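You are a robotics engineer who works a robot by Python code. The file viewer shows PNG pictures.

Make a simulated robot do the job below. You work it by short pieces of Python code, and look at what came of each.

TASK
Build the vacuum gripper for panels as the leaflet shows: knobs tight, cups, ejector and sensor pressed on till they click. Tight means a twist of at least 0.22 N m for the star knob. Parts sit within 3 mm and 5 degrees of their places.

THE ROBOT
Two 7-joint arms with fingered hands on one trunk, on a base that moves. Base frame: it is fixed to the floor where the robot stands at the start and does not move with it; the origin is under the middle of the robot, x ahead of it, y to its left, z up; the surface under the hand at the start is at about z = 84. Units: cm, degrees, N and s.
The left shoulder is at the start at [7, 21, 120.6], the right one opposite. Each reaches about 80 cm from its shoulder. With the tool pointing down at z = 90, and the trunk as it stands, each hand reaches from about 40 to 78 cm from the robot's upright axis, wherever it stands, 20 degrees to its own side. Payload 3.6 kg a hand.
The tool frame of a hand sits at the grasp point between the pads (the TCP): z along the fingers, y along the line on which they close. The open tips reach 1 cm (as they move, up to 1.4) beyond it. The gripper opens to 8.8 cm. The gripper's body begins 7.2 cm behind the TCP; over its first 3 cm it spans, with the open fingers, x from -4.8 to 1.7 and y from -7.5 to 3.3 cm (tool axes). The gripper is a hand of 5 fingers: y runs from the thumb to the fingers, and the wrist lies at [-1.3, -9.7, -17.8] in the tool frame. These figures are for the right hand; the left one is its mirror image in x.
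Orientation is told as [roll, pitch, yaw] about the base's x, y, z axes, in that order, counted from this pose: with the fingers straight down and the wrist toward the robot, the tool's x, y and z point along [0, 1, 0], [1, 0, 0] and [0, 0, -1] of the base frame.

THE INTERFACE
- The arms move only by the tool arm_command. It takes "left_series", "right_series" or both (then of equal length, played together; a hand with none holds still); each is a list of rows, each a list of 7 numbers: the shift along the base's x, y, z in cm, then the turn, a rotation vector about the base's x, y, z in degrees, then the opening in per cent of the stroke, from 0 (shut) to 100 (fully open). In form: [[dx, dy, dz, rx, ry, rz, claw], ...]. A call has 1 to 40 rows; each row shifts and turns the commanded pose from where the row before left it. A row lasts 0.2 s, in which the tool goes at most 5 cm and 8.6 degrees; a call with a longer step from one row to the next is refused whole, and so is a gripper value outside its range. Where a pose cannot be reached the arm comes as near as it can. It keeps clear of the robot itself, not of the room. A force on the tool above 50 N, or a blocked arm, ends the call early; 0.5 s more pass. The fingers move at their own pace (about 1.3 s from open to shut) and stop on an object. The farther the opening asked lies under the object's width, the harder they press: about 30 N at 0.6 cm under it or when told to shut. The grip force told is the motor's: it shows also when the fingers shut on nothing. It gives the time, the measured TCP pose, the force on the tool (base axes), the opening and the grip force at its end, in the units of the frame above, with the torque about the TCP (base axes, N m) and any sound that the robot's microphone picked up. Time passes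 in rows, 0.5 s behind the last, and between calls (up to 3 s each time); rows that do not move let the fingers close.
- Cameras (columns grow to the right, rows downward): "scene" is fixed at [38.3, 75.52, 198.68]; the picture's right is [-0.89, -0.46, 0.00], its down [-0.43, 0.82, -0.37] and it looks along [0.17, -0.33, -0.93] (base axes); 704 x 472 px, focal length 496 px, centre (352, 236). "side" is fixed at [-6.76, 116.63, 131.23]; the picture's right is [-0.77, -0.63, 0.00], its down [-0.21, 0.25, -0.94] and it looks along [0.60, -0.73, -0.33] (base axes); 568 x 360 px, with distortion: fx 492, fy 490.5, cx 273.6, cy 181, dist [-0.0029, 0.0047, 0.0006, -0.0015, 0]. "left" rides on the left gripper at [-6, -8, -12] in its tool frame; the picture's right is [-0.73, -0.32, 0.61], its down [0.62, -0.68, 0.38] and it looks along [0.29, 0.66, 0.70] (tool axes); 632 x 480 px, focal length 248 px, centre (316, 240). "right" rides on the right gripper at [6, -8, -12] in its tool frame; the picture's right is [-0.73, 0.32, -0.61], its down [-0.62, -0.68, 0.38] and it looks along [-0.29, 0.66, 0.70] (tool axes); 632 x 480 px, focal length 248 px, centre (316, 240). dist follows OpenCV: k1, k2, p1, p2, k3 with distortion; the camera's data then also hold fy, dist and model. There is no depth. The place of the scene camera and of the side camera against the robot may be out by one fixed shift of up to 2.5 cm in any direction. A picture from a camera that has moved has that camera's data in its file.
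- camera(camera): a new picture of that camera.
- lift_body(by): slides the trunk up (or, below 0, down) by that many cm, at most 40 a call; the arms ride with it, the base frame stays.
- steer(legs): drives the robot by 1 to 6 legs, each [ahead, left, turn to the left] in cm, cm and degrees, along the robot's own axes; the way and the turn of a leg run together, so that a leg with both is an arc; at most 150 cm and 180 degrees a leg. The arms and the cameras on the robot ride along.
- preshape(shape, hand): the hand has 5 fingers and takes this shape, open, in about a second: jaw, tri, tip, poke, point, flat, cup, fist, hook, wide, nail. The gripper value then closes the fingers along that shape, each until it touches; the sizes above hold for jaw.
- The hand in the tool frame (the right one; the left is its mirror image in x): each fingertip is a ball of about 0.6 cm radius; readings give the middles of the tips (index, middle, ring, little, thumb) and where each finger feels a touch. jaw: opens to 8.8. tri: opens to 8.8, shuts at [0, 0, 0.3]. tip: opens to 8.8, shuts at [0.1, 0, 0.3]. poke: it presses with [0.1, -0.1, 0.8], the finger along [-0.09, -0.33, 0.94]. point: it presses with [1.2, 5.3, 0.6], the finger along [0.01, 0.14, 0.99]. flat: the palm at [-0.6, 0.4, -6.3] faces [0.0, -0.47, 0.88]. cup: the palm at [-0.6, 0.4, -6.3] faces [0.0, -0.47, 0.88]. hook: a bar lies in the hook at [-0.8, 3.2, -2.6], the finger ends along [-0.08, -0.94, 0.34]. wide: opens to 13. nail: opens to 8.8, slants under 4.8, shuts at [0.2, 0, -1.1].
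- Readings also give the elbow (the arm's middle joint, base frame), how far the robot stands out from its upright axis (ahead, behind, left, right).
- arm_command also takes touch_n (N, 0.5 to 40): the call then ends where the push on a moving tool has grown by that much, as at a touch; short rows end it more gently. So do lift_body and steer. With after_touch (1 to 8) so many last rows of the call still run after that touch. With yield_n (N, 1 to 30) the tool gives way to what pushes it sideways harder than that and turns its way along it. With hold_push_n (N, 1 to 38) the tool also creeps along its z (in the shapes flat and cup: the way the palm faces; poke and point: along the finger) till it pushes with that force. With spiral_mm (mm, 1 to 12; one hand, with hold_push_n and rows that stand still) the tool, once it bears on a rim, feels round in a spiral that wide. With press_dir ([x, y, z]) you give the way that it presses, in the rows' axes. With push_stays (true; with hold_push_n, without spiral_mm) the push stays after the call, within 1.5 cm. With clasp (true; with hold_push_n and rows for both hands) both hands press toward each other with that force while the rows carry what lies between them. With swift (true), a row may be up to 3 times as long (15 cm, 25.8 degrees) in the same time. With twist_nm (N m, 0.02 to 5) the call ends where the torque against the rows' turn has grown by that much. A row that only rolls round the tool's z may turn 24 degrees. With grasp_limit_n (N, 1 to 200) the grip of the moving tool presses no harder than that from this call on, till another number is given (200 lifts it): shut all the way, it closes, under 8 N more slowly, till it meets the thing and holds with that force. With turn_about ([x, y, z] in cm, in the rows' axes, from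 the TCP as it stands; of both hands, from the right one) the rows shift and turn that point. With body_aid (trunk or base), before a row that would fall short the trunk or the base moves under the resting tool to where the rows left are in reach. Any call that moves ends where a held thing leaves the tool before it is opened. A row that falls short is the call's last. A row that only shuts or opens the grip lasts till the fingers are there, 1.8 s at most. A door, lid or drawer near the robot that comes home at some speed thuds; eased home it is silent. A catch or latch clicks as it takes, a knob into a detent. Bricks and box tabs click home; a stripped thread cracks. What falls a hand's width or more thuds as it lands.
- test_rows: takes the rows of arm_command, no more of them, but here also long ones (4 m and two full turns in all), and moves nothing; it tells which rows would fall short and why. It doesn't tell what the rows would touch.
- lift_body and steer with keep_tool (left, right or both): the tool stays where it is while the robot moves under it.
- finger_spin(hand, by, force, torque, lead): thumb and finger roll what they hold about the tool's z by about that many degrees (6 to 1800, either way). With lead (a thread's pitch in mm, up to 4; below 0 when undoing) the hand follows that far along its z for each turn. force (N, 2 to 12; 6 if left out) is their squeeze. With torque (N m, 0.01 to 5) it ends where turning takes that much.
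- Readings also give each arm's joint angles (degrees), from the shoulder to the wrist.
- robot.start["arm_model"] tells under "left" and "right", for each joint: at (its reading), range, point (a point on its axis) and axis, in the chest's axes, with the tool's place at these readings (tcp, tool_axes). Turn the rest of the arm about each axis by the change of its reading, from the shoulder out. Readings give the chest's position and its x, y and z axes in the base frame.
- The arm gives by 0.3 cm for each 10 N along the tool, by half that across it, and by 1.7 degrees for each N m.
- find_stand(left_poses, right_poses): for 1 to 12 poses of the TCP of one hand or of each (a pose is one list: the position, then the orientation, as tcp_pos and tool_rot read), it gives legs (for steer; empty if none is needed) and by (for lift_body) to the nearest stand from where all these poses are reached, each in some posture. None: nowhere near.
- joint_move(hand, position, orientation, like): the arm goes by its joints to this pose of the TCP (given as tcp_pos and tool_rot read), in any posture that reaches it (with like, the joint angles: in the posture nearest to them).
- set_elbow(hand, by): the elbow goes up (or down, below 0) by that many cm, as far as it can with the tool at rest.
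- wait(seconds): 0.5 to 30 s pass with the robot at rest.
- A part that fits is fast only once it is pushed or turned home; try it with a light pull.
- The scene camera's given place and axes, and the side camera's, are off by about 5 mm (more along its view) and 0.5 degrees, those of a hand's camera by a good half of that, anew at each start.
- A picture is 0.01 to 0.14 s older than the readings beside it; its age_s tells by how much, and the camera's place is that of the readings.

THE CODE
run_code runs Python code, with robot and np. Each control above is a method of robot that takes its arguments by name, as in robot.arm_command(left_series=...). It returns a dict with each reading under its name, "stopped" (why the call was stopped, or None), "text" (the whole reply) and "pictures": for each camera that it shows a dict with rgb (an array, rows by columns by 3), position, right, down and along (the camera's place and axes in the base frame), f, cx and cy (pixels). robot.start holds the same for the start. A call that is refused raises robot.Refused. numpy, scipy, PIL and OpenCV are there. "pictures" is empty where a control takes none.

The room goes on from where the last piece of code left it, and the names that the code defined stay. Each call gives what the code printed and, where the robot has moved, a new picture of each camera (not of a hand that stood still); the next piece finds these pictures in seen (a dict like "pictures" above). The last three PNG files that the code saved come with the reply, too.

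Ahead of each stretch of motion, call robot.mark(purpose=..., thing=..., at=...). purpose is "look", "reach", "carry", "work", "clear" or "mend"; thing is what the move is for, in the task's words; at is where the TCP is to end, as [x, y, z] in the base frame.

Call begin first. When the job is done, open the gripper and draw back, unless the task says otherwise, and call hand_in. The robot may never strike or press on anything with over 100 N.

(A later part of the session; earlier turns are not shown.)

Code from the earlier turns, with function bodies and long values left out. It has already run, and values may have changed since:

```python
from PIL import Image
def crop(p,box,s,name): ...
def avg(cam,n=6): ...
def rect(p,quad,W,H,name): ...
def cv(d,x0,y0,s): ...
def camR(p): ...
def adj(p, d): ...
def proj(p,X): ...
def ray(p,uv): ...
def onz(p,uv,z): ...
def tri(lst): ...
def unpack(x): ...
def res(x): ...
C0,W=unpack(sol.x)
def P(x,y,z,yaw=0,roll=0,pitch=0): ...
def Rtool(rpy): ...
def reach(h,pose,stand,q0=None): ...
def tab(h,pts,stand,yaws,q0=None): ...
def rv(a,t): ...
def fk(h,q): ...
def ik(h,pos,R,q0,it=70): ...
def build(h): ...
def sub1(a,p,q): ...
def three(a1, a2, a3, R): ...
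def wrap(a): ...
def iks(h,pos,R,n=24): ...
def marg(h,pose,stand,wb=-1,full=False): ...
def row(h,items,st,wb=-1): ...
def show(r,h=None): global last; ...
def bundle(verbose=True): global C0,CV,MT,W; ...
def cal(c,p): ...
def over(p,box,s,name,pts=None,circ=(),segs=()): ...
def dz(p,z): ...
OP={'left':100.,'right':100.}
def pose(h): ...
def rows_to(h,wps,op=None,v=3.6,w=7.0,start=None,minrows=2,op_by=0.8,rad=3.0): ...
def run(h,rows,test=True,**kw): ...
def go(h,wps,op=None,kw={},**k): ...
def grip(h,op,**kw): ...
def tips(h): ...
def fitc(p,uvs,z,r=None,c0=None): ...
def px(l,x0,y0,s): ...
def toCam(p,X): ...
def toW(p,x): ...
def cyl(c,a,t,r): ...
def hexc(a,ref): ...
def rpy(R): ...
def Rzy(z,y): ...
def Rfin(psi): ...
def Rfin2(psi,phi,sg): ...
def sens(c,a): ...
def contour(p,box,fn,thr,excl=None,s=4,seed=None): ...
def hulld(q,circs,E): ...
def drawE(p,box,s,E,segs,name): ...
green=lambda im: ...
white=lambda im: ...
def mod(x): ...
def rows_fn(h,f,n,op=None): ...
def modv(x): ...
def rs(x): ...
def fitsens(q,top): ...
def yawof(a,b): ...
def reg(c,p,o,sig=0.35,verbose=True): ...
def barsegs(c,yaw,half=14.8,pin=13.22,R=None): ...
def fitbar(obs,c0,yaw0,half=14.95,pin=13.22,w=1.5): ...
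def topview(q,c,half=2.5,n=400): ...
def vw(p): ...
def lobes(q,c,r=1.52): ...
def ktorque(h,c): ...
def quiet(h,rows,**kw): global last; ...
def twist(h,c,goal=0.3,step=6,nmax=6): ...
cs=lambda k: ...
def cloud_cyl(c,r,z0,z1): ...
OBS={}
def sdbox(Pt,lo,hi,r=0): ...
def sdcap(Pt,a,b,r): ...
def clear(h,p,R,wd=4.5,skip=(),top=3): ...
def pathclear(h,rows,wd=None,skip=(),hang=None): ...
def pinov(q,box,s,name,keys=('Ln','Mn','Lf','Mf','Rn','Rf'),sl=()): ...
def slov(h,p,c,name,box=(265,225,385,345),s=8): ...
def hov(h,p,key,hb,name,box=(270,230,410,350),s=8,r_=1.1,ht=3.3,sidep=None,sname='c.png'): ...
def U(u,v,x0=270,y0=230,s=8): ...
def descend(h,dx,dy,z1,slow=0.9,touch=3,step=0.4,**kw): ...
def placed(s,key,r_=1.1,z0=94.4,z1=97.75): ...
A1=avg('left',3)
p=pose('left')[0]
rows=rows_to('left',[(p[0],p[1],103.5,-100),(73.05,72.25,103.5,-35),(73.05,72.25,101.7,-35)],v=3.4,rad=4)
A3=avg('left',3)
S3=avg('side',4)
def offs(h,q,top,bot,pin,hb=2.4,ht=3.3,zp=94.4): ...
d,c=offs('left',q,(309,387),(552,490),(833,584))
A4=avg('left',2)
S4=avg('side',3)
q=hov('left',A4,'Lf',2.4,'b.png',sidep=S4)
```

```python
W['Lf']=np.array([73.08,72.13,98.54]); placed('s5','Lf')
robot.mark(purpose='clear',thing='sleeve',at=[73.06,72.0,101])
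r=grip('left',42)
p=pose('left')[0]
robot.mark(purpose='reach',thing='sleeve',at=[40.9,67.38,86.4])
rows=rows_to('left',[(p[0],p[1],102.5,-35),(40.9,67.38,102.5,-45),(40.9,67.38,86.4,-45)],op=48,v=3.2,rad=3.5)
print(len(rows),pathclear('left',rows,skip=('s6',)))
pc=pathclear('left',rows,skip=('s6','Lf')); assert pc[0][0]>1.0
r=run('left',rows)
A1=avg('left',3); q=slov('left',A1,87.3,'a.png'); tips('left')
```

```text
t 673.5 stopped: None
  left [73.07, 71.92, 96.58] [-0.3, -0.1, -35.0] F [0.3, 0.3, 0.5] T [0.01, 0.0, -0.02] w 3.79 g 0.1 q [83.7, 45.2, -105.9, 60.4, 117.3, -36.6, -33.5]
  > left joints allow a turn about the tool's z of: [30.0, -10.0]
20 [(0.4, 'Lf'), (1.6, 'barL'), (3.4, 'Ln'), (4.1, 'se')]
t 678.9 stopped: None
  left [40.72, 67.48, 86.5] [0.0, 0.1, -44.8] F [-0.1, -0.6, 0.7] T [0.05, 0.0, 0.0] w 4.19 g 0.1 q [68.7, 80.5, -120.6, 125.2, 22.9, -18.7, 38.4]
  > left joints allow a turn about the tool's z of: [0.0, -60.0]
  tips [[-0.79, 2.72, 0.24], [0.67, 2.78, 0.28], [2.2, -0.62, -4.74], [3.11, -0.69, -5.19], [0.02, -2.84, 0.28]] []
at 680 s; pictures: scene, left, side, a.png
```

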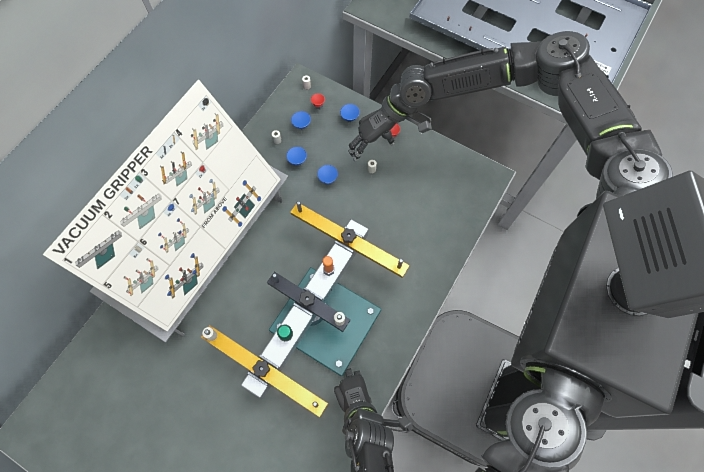

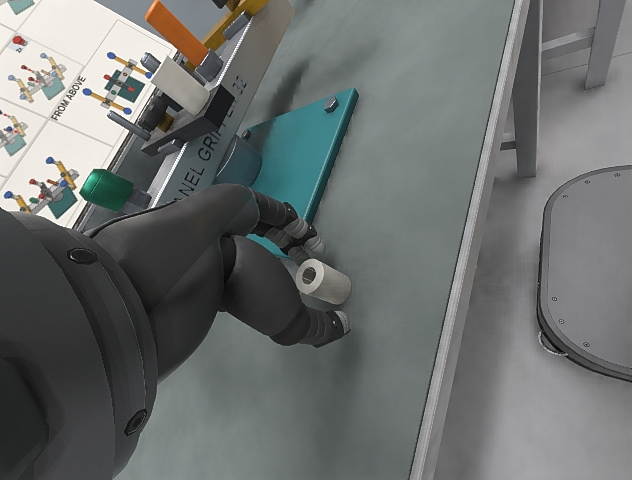

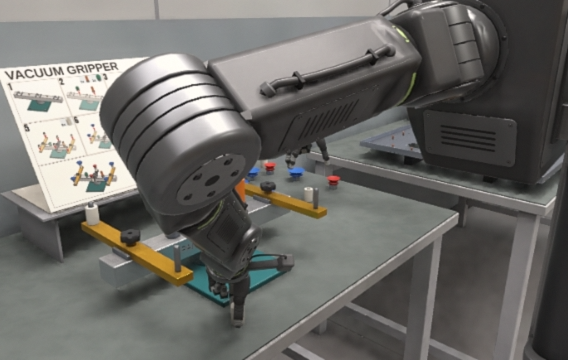

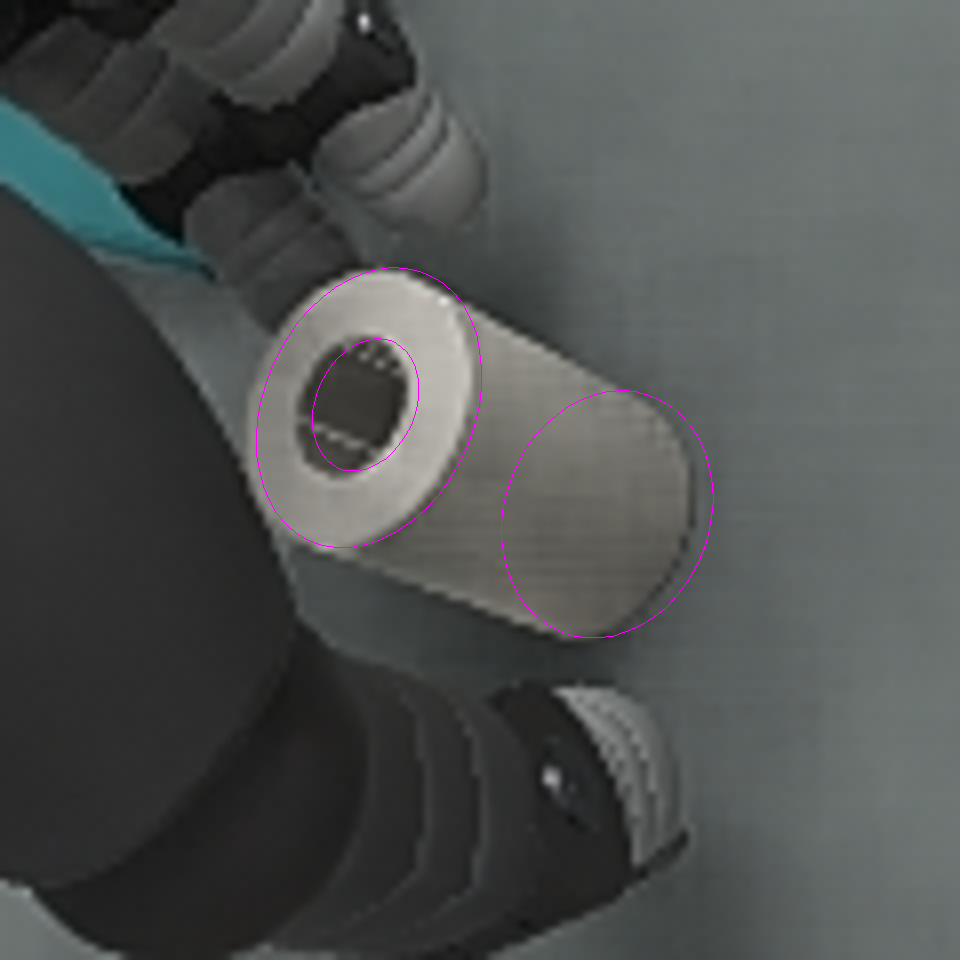

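```python
r=run('left',[[0.1,-0.07,0,0,0,0,38],[0,0,0,0,0,0,0]],test=False,grasp_limit_n=6); tips('left')
robot.mark(purpose='carry',thing='sleeve',at=[46.75,74.0,96.8])
W['Ln']=np.array([46.72,74.0,98.54])
p=pose('left')[0]
rows=rows_to('left',[(p[0],p[1],103,-46),(46.7,73.97,103,-52),(46.7,73.97,101.7,-52)],v=2.6,rad=2.5)
print(len(rows),pathclear('left',rows,skip=('s6',),hang=(2.5,1.1)))
r=run('left',rows)
A3=avg('left',3); S3=avg('side',4)
q=hov('left',A3,'Ln',2.4,'b.png',sidep=S3)
```

```text
t 684.0 stopped: None
  left [40.86, 67.46, 86.41] [0.1, 0.1, -44.8] F [0.3, 0.1, 0.7] T [-0.01, -0.03, -0.01] w 1.5 g 4.5 q [68.7, 80.2, -120.5, 125.0, 23.0, -18.8, 38.5]
  > left joints allow a turn about the tool's z of: [0.0, -60.0]
  tips [[-0.71, 1.16, 0.44], [0.72, 1.43, 0.31], [2.12, -0.56, -4.78], [3.01, -0.69, -5.3], [-0.03, -1.51, 0.22]] [('left_touch', [[-0.53, 0.94, 0.36], [0.51, 0.85, 0.36], None, None, [0.01, -1.11, 0.17]])]
13 [(0.1, 'held-Ln'), (1.6, 'barL'), (2.3, 'Ln'), (4.2, 'held-barL')]
t 687.7 stopped: None
  left [46.81, 73.95, 101.73] [0.3, -0.2, -52.2] F [0.3, 0.6, 0.3] T [0.03, -0.01, 0.0] w 1.38 g 3.4 q [88.2, 93.6, -104.1, 122.5, 100.8, -43.1, -32.8]
  > left joints allow a turn about the tool's z of: [100.0, -80.0]
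at 690 s; pictures: scene, left, side, b.png, c.png
```

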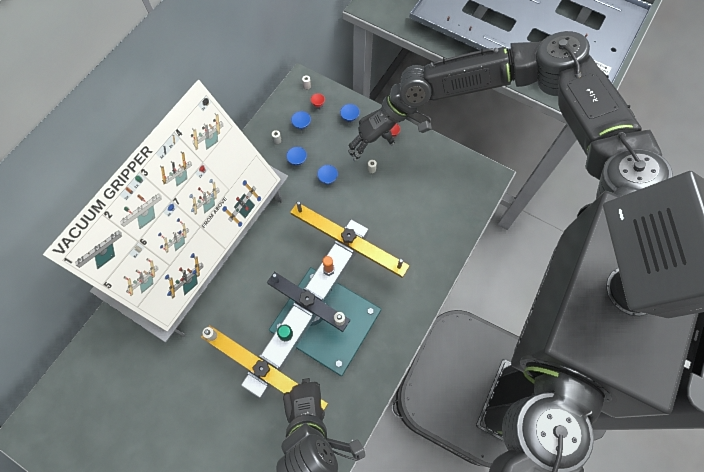

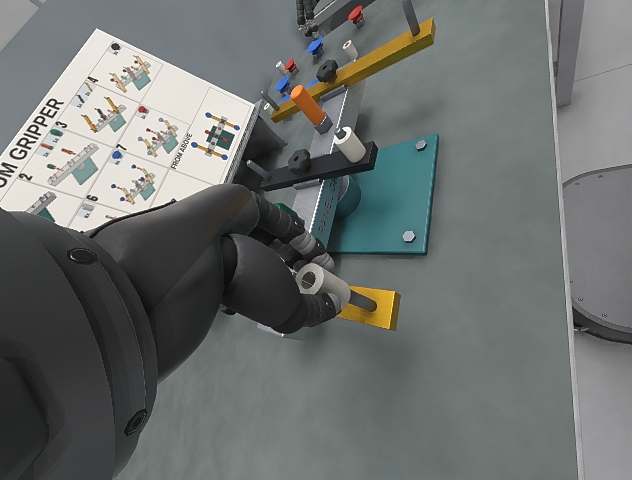

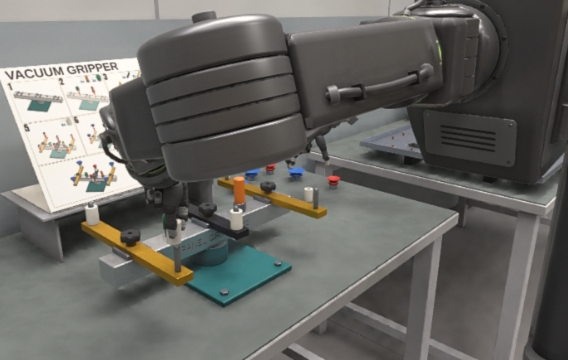

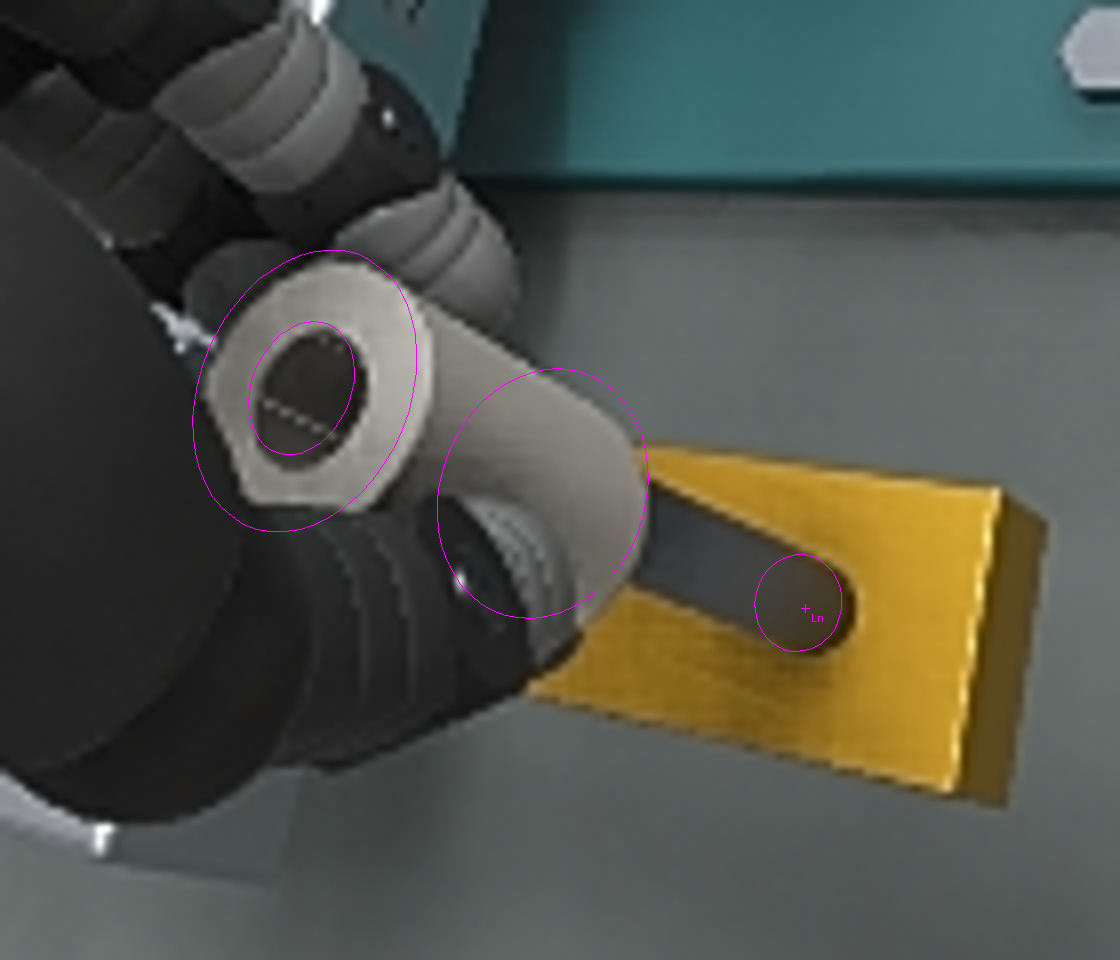

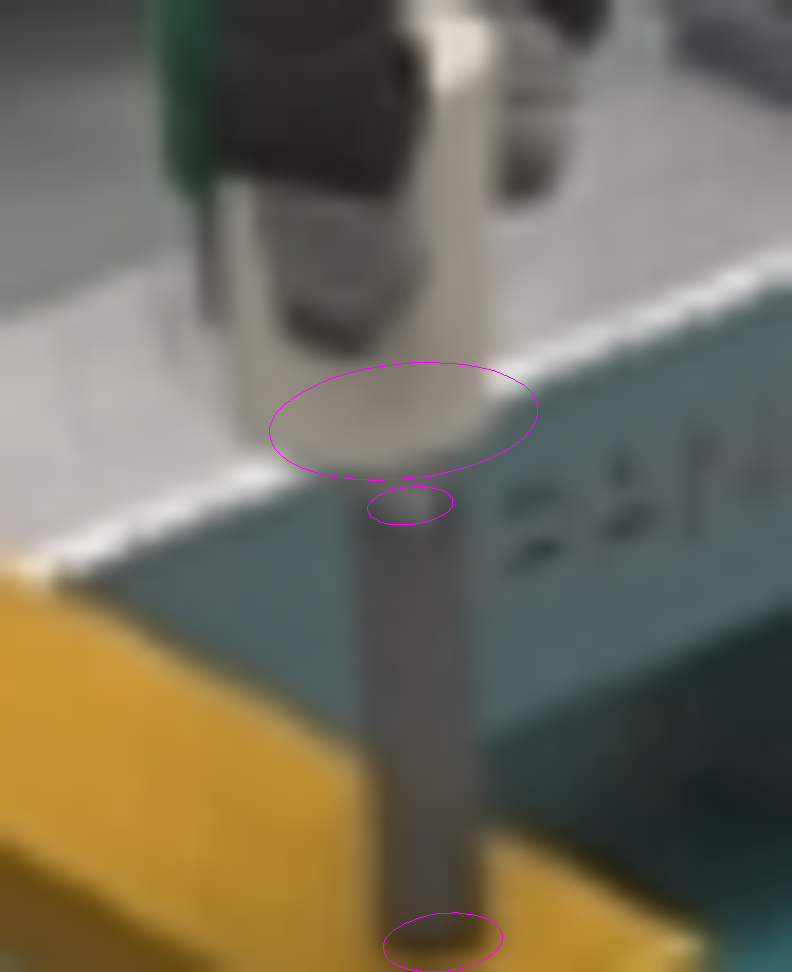

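```python
d,c=offs('left',q,(313,396),(535,507),(813,607)); print(d)
crop(A3,(285,245,385,325),12,'a.png')
t=pose('left')[0]
def segs_cyl(b,tp,r_=1.08):
    a=tp-b; return [cyl(b,a,0,r_),cyl(tp,a,0,r_),cyl(tp,a,0,.53)]
b=onz(q,U(535,507),t[2]-2.4); tp=onz(q,U(313,396),t[2]+.9)
over(q,(285,245,385,325),12,'b.png',segs=segs_cyl(b,tp))
qs=dict(C0['side']); qs['rgb']=S3['rgb']; u=np.ravel(proj(qs,W['Ln'])).astype(int)
over(qs,(u[0]-22,u[1]-34,u[0]+22,u[1]+26),16,'c.png',segs=segs_cyl(b,tp)+[cyl(c,[0,0,1],0,.5),cyl(c,[0,0,1],3.9,.5)])
```

```text
top [-0.14  0.06  0.9 ] bot [ 0.02  0.14 -2.4 ] pin [46.63 73.98 94.4 ] corr(top,bot) [-0.04 -0.04] [-0.19 -0.12]
[-0.15 -0.09]
at 690 s; pictures: a.png, b.png, c.png
```

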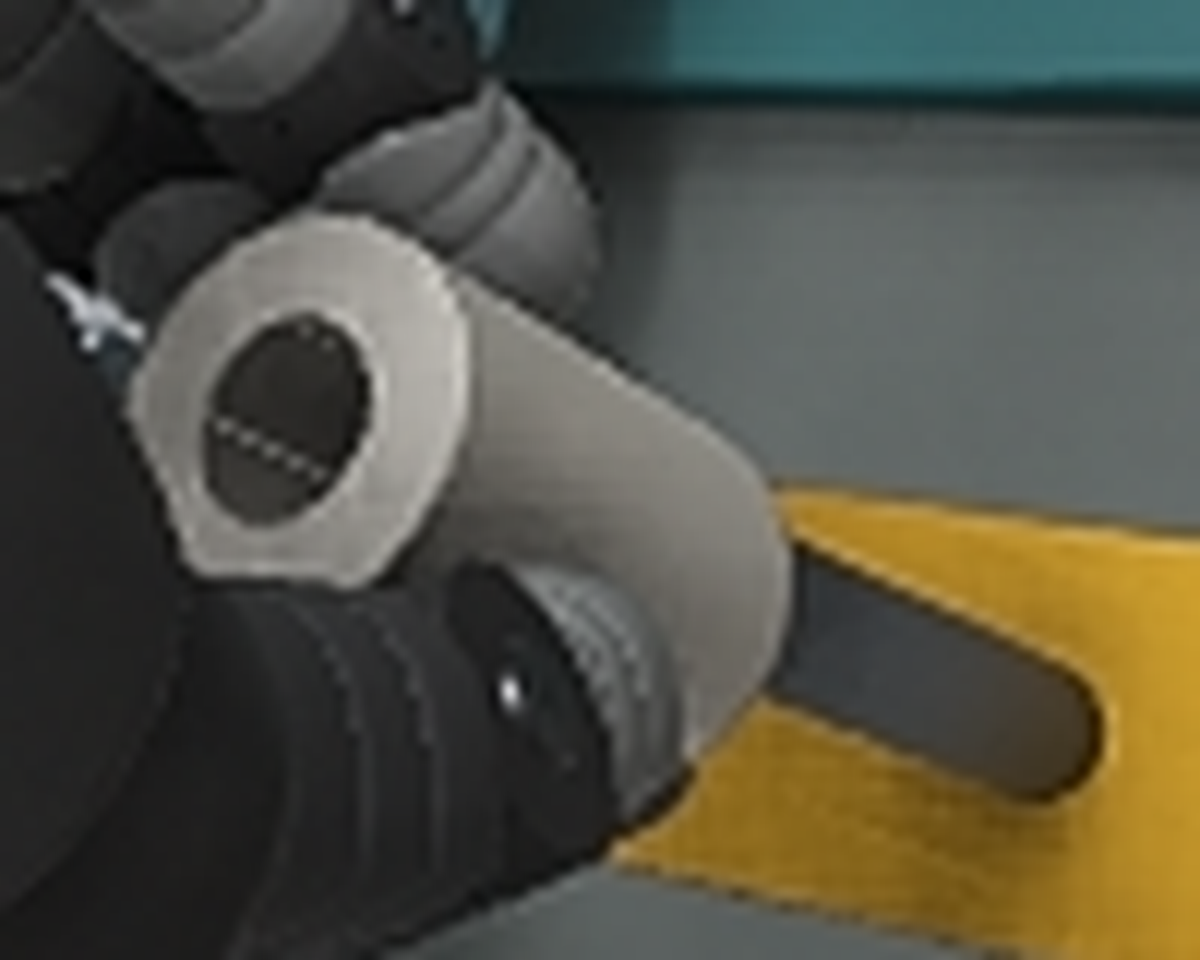

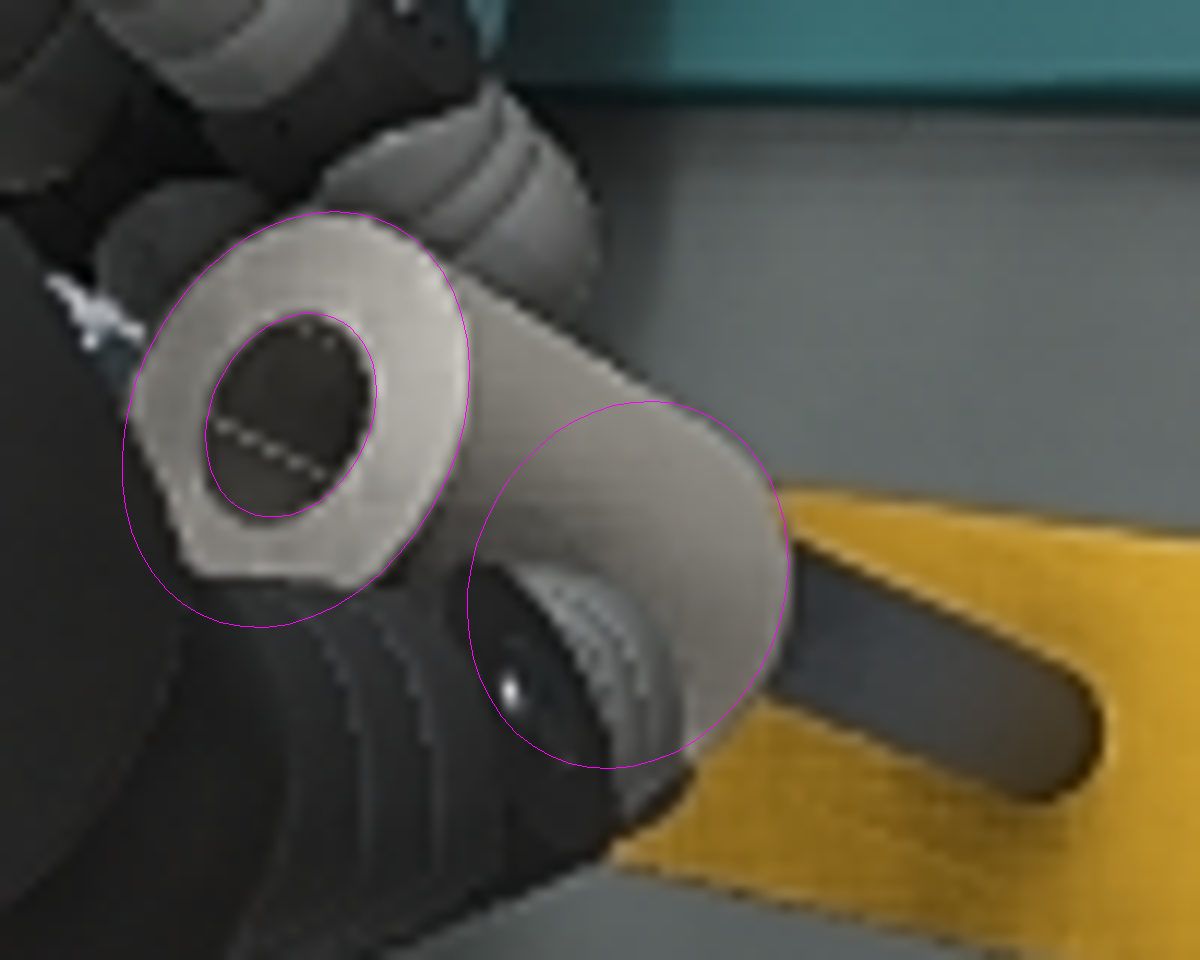

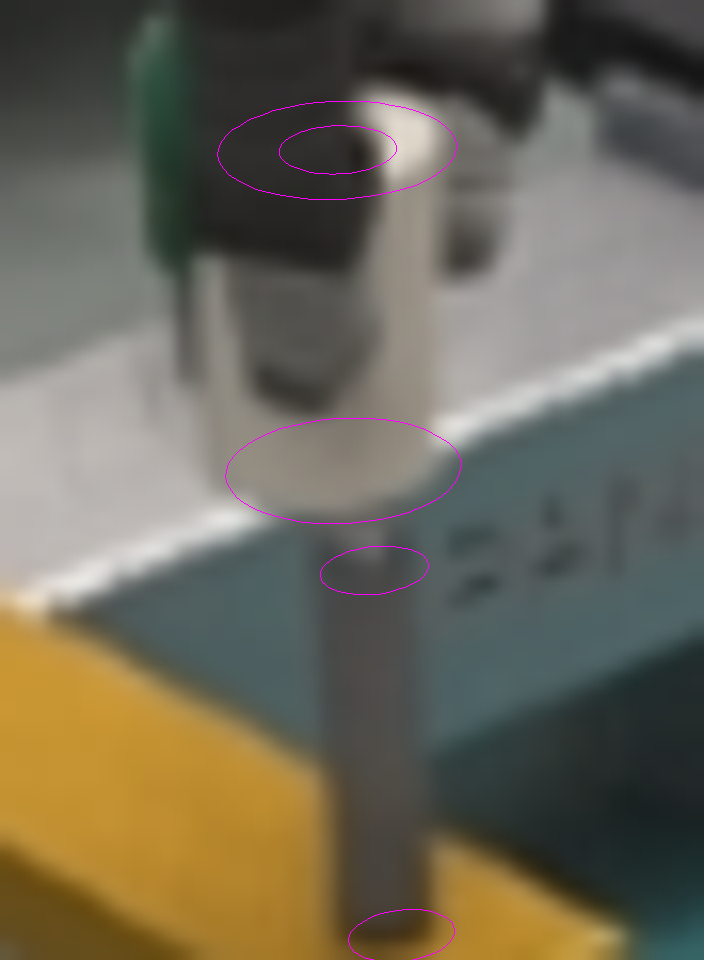

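```python
r=descend('left',-0.19,-0.15,96.7,slow=1.1)
A4=avg('left',2); S4=avg('side',3); q=hov('left',A4,'Ln',2.4,'b.png',sidep=S4)
```

```text
t 696.4 stopped: None
  left [46.64, 73.62, 96.87] [0.3, -0.1, -52.1] F [0.4, -0.3, 0.9] T [0.03, 0.0, 0.02] w 1.35 g 4.2 q [82.3, 90.4, -108.1, 119.5, 98.5, -34.2, -35.2]
  > left joints allow a turn about the tool's z of: [140.0, -10.0]
at 698 s; pictures: scene, left, side, b.png, c.png
```

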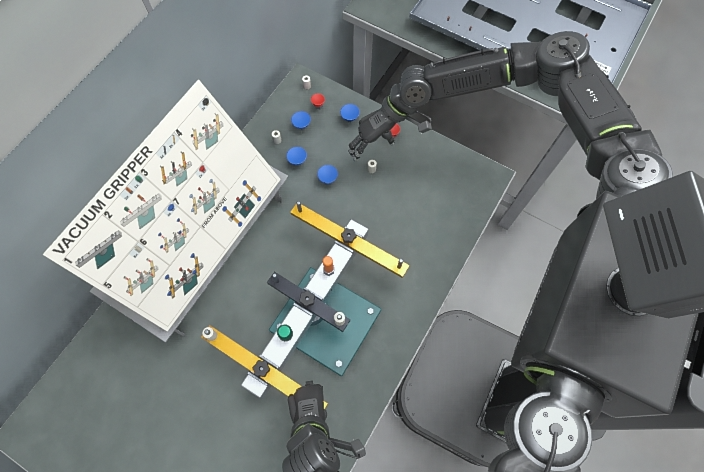

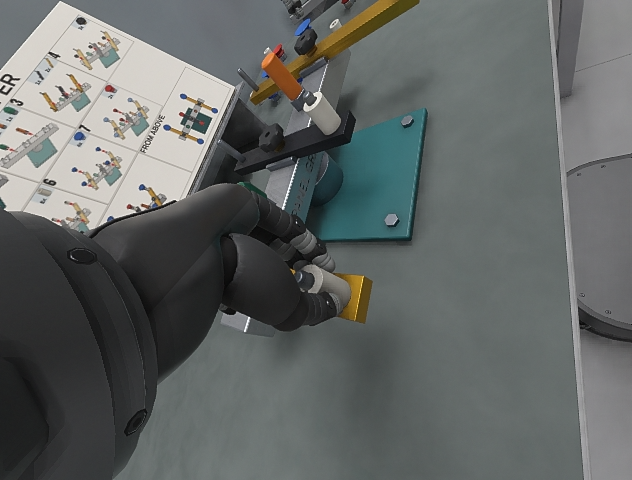

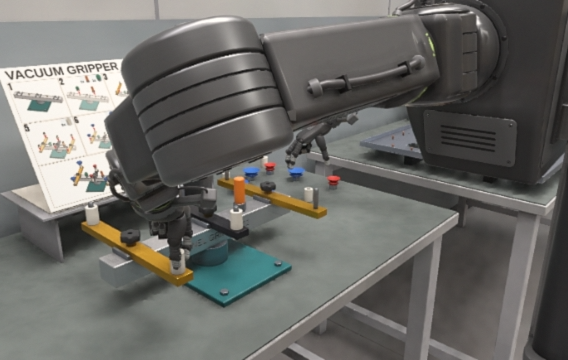

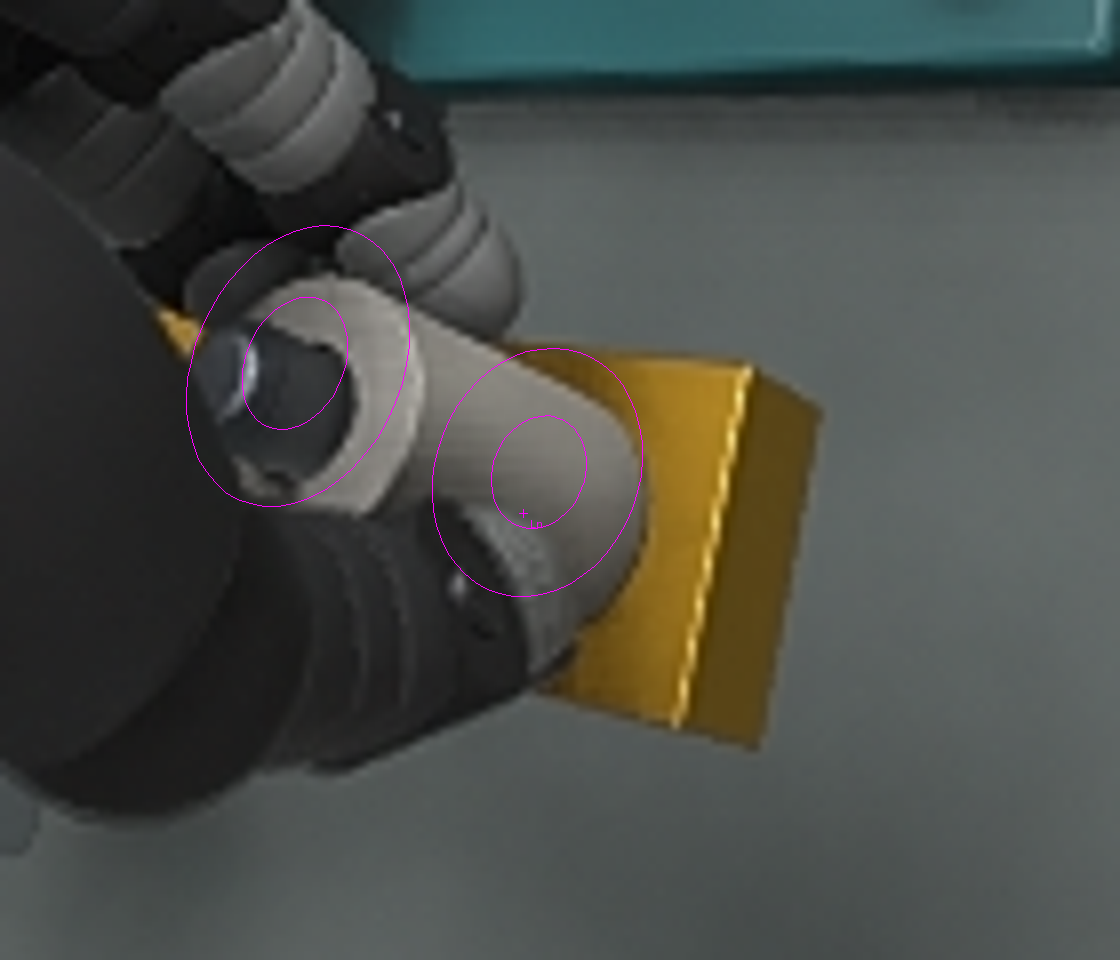

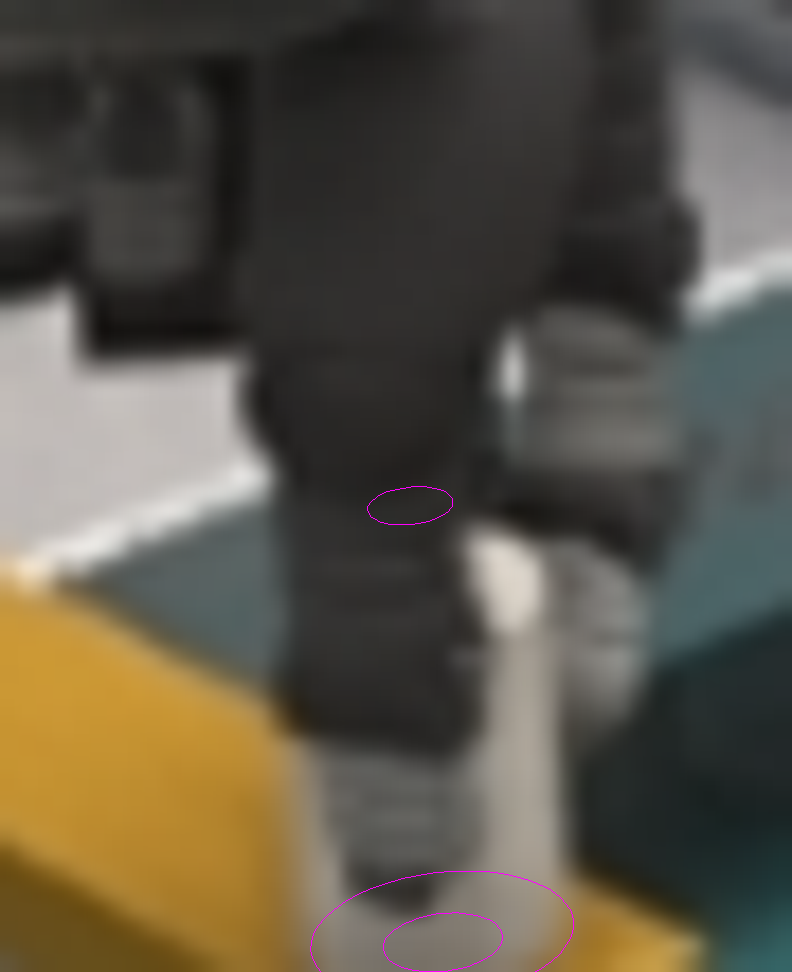

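```python
W['Ln']=np.array([46.68,73.97,98.54]); placed('s6','Ln')
R0=avg('right',3)
robot.mark(purpose='clear',thing='sleeve',at=[53,69,111])
r=grip('left',42)
p=pose('left')[0]
def both(rl,rr,test=True,**kw):
    n=max(len(rl),len(rr)); rl=rl+[[0,0,0,0,0,0,rl[-1][6]]]*(n-len(rl)); rr=rr+[[0,0,0,0,0,0,rr[-1][6]]]*(n-len(rr))
    if test:
        t=robot.test_rows(left_series=rl,right_series=rr)['text']
        if not t.startswith('every row is in reach'): print(t); raise RuntimeError('not reachable')
    r=robot.arm_command(left_series=rl,right_series=rr,**kw); OP['left']=rl[-1][6]; OP['right']=rr[-1][6]; return show(r)
rl=rows_to('left',[(p[0],p[1],103,-52),(53,69,111,-50)],v=2.5,rad=3)
rr=rows_to('right',[(63.57,15.46,86.4,50)],op=48,v=1.2,op_by=.6)
print(pathclear('left',rl),pathclear('right',rr,skip=('s3',)))
r=run('left',rl)
robot.mark(purpose='reach',thing='sleeve',at=[63.57,15.46,86.4])
r=run('right',rr)
A1=avg('right',3); q=slov('right',A1,87.3,'a.png',box=(247,225,367,345)); tips('right')
Image.fromarray(R0['rgb']).resize((1264,960),Image.BICUBIC).save('b.png')
```

```text
t 703.0 stopped: None
  left [46.64, 73.6, 96.83] [0.3, -0.1, -52.1] F [0.0, 0.0, -0.3] T [-0.03, 0.04, 0.01] w 3.64 g 0.0 q [82.3, 90.4, -108.2, 119.5, 98.5, -34.1, -35.2]
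  > left joints allow a turn about the tool's z of: [140.0, -10.0]
Traceback (most recent call last):
  File "code109", line 5, in <module>
    p=pose('left')[0]
      ~~~~^^^^^^^^
  File "code20", line 4, in pose
    def pose(h): return np.array(last[h+'_tcp_pos'],float),Rtool(last[h+'_tool_rot'])
                                                           ~~~~~^^^^^^^^^^^^^^^^^^^^^
  File "code6", line 4, in Rtool
    def Rtool(rpy): return Rot.from_euler('xyz',rpy,degrees=True).as_matrix()@R0
                           ~~~~~~~~~~~~~~~~~~~~~~~~~~~~~~~~~~~~~~~~~~~~~~~~~~^~~
ValueError: matmul: Input operand 1 does not have enough dimensions (has 0, gufunc core with signature (n?,k),(k,m?)->(n?,m?) requires 1)
at 703 s; pictures: scene, left, side
```

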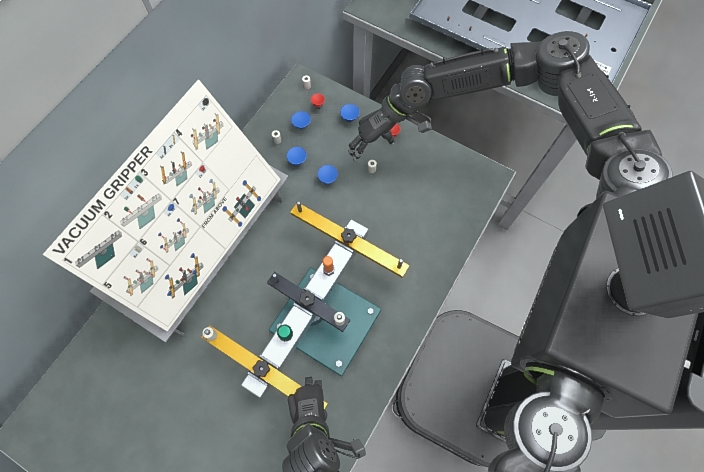

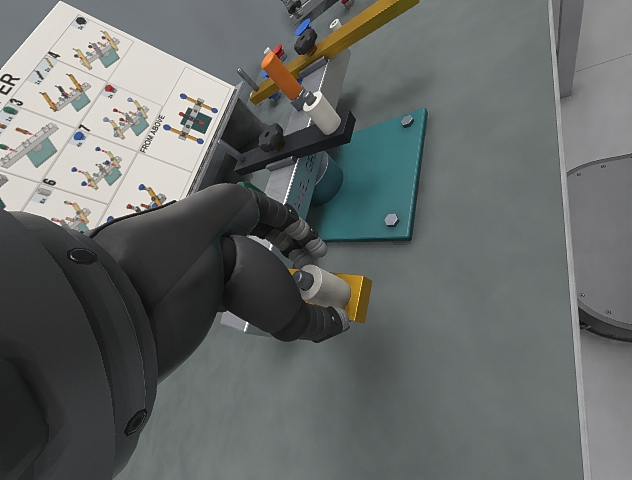

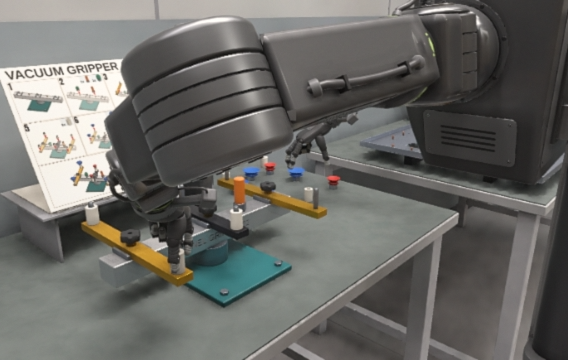

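```python
RV0=R0; R0=np.array([[0,1,0],[1,0,0],[0,0,-1.]])
import types
gl=set()
def names(co):
    s=set(co.co_names)
    for c_ in co.co_consts:
        if isinstance(c_,types.CodeType): s|=names(c_)
    return s
for k_,f_ in list(globals().items()):
    if isinstance(f_,types.FunctionType) and f_.__code__.co_filename.startswith('code'): gl|={n for n in names(f_.__code__) if n in globals() and not isinstance(globals()[n],(types.FunctionType,types.ModuleType,type))}
print(sorted(gl)); print(pose('left'))
p=pose('left')[0]
def both(rl,rr,test=True,**kw):
    n=max(len(rl),len(rr)); rl=rl+[[0,0,0,0,0,0,rl[-1][6]]]*(n-len(rl)); rr=rr+[[0,0,0,0,0,0,rr[-1][6]]]*(n-len(rr))
    if test:
        t=robot.test_rows(left_series=rl,right_series=rr)['text']
        if not t.startswith('every row is in reach'): print(t); raise RuntimeError('not reachable')
    r=robot.arm_command(left_series=rl,right_series=rr,**kw); OP['left']=rl[-1][6]; OP['right']=rr[-1][6]; return show(r)
rl=rows_to('left',[(p[0],p[1],103,-52),(53,69,111,-50)],v=2.5,rad=3)
rr=rows_to('right',[(63.57,15.46,86.4,50)],op=48,v=1.2,op_by=.6)
print(pathclear('left',rl),pathclear('right',rr,skip=('s3',)))
assert abs(pose('left')[1][2,2]+1)<0.01 and max(np.abs(np.array(rl)[:,3:6]).max(),np.abs(np.array(rr)[:,3:6]).max())<1
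r=run('left',rl)
robot.mark(purpose='reach',thing='sleeve',at=[63.57,15.46,86.4])
r=run('right',rr)
A1=avg('right',3); q=slov('right',A1,87.3,'a.png',box=(247,225,367,345)); tips('right')
Image.fromarray(RV0['rgb']).resize((1264,960),Image.BICUBIC).save('b.png')
```

```text
['A0', 'AM', 'C0', 'CV', 'E', 'EXTRA', 'LOG', 'MM', 'MT', 'OBS', 'OP', 'R0', 'SL', 'Sh', 'VIEWS', 'W', 'Wr', 'cams', 'ez', 'groups', 'last', 'ob', 'pc', 'phi', 'q', 'robot', 'top', 'x']
(array([46.64, 73.6 , 96.83]), array([[ 0.79,  0.61,  0.01],
       [ 0.61, -0.79,  0.  ],
       [ 0.01,  0.  , -1.  ]]))
[(0.3, 'Ln'), (1.8, 'barL'), (6.6, 'knobL'), (11.2, 'se')] [(4.5, 'r2'), (4.8, 'b4'), (10.2, 'b1'), (13.8, 'b3')]
t 707.8 stopped: None
  left [52.98, 69.15, 110.8] [-0.4, 0.1, -50.4] F [0.7, -0.4, -0.3] T [0.03, 0.01, 0.04] w 3.64 g 0.0 q [100.9, 80.4, -99.7, 117.9, 102.0, -54.3, -16.2]
  > left joints allow a turn about the tool's z of: [80.0, -120.0]
t 710.7 stopped: None
  right [63.63, 15.36, 86.43] [0.1, -0.3, 50.2] F [0.3, 0.0, -0.4] T [-0.01, 0.0, 0.02] w 4.2 g 0.0 q [61.9, 52.2, -90.4, 74.8, 107.0, -32.3, -44.7]
  > right joints allow a turn about the tool's z of: [0.0, -50.0]
  tips [[0.72, 2.69, 0.26], [-0.8, 2.76, 0.31], [-2.12, -0.64, -4.55], [-3.15, -0.67, -5.15], [0.08, -2.9, 0.21]] []
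at 711 s; pictures: scene, right, left, side, a.png, b.png
```

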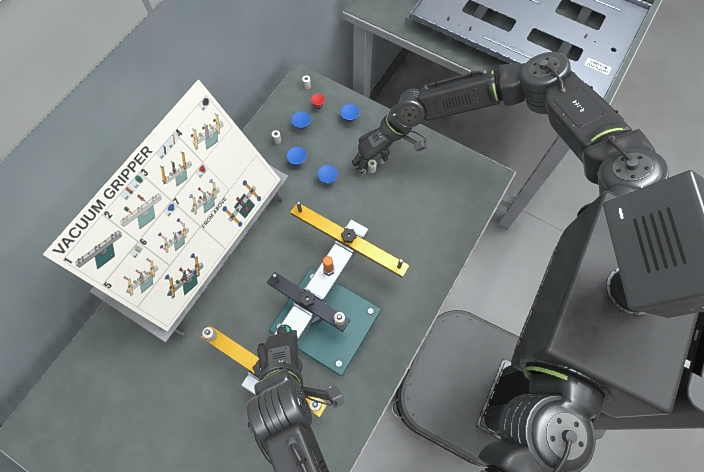

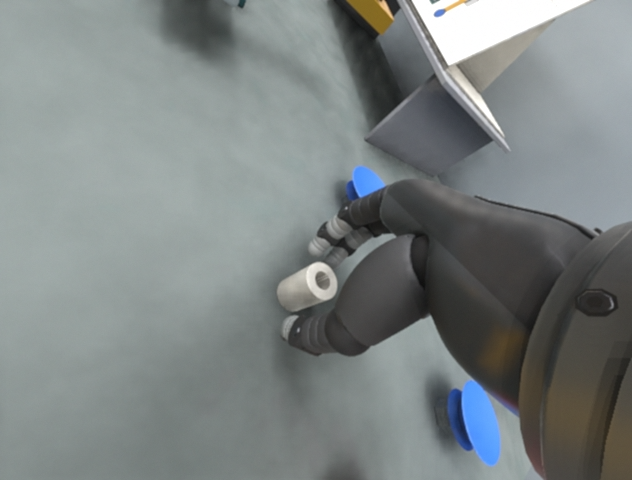

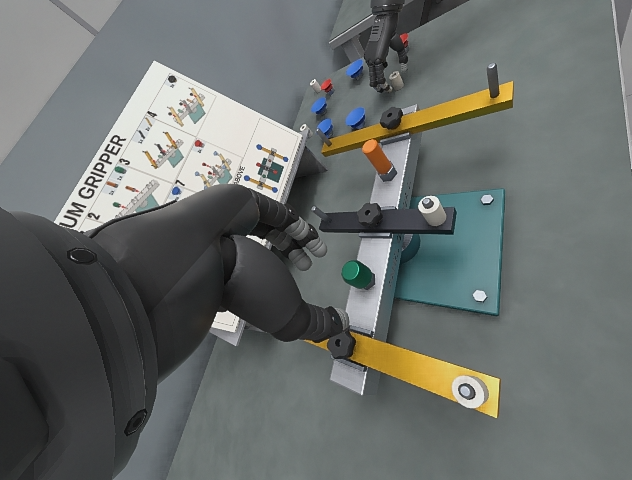

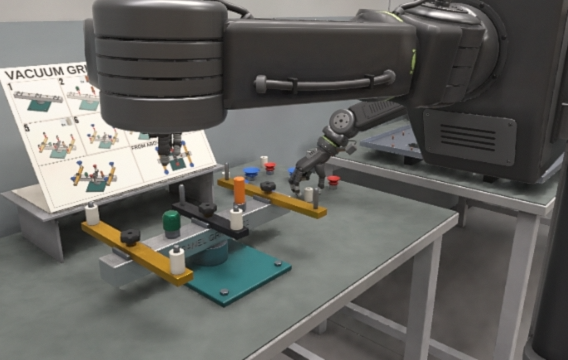

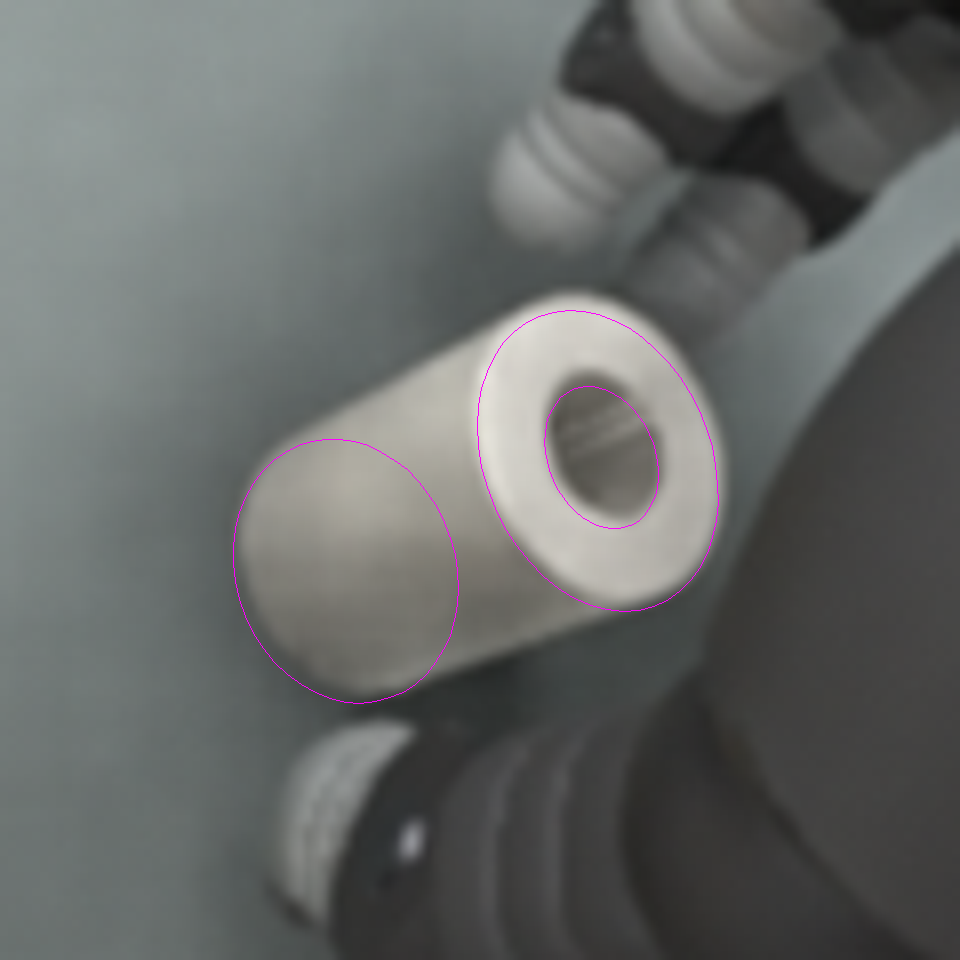

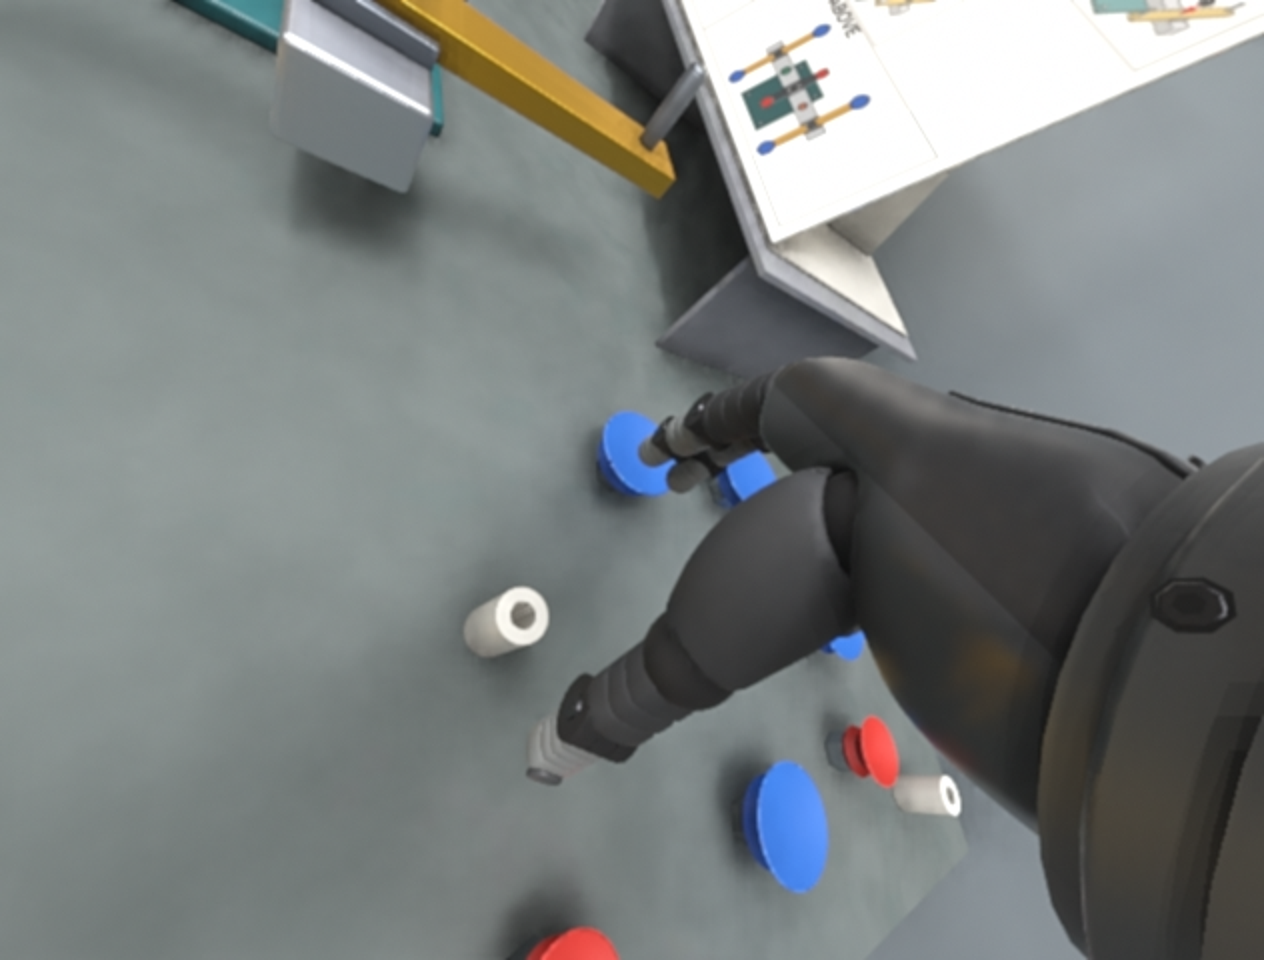

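```python
for k_,f_ in list(globals().items()):
    if isinstance(f_,types.FunctionType) and f_.__code__.co_filename.startswith('code') and {'pc','q','x','top','E','phi'}&names(f_.__code__): print(k_,{'pc','q','x','top','E','phi'}&names(f_.__code__))
RV1=A1; LV1=avg('left',3)
r=run('right',[[0.03,0.06,0,0,0,0,38],[0,0,0,0,0,0,0]],test=False,grasp_limit_n=6); tips('right')
robot.mark(purpose='carry',thing='sleeve',at=[44.66,39.94,96.8])
p=pose('right')[0]
rows=rows_to('right',[(p[0],p[1],101,55),(44.66,39.94,104,100),(44.66,39.94,101.7,100)],v=3.2,rad=4.5)
print(len(rows),pathclear('right',rows,skip=('s3',),hang=(2.5,1.1)))
r=run('right',rows)
A3=avg('right',3); S3=avg('side',4)
q=hov('right',A3,'Rn',2.4,'b.png',box=(222,230,362,350),sidep=S3)
```

```text
bundle {'x'}
fitc {'x'}
Rfin {'phi'}
rs {'E', 'top', 'q', 'pc'}
fitsens {'x'}
reg {'x'}
fitbar {'x'}
t 713.2 stopped: None
  right [63.56, 15.55, 86.25] [0.1, -0.3, 50.2] F [-0.3, -0.3, 0.4] T [-0.02, 0.04, 0.01] w 1.48 g 5.4 q [62.0, 52.0, -90.5, 74.8, 106.7, -32.3, -44.4]
  > right joints allow a turn about the tool's z of: [0.0, -50.0]
  tips [[0.68, 1.24, 0.44], [-0.72, 1.38, 0.36], [-2.04, -0.59, -5.07], [-3.0, -0.68, -5.59], [0.01, -1.35, 0.09]] [('right_touch', [[0.51, 0.91, 0.28], [-0.61, 0.97, 0.22], None, None, [-0.03, -0.9, 0.23]])]
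18 [(0.2, 'held-Rn'), (2.2, 'Rn'), (4.2, 'held-barR'), (4.8, 'r2')]
t 718.1 stopped: None
  right [44.69, 39.92, 101.83] [0.0, 0.1, 99.8] F [-0.1, 0.2, 0.4] T [0.02, 0.0, 0.01] w 1.28 g 5.4 q [78.9, 42.2, -93.2, 120.5, 93.1, -50.9, -26.8]
  > right joints allow a turn about the tool's z of: [170.0, -160.0]
at 718 s; pictures: scene, right, side, b.png, c.png
```

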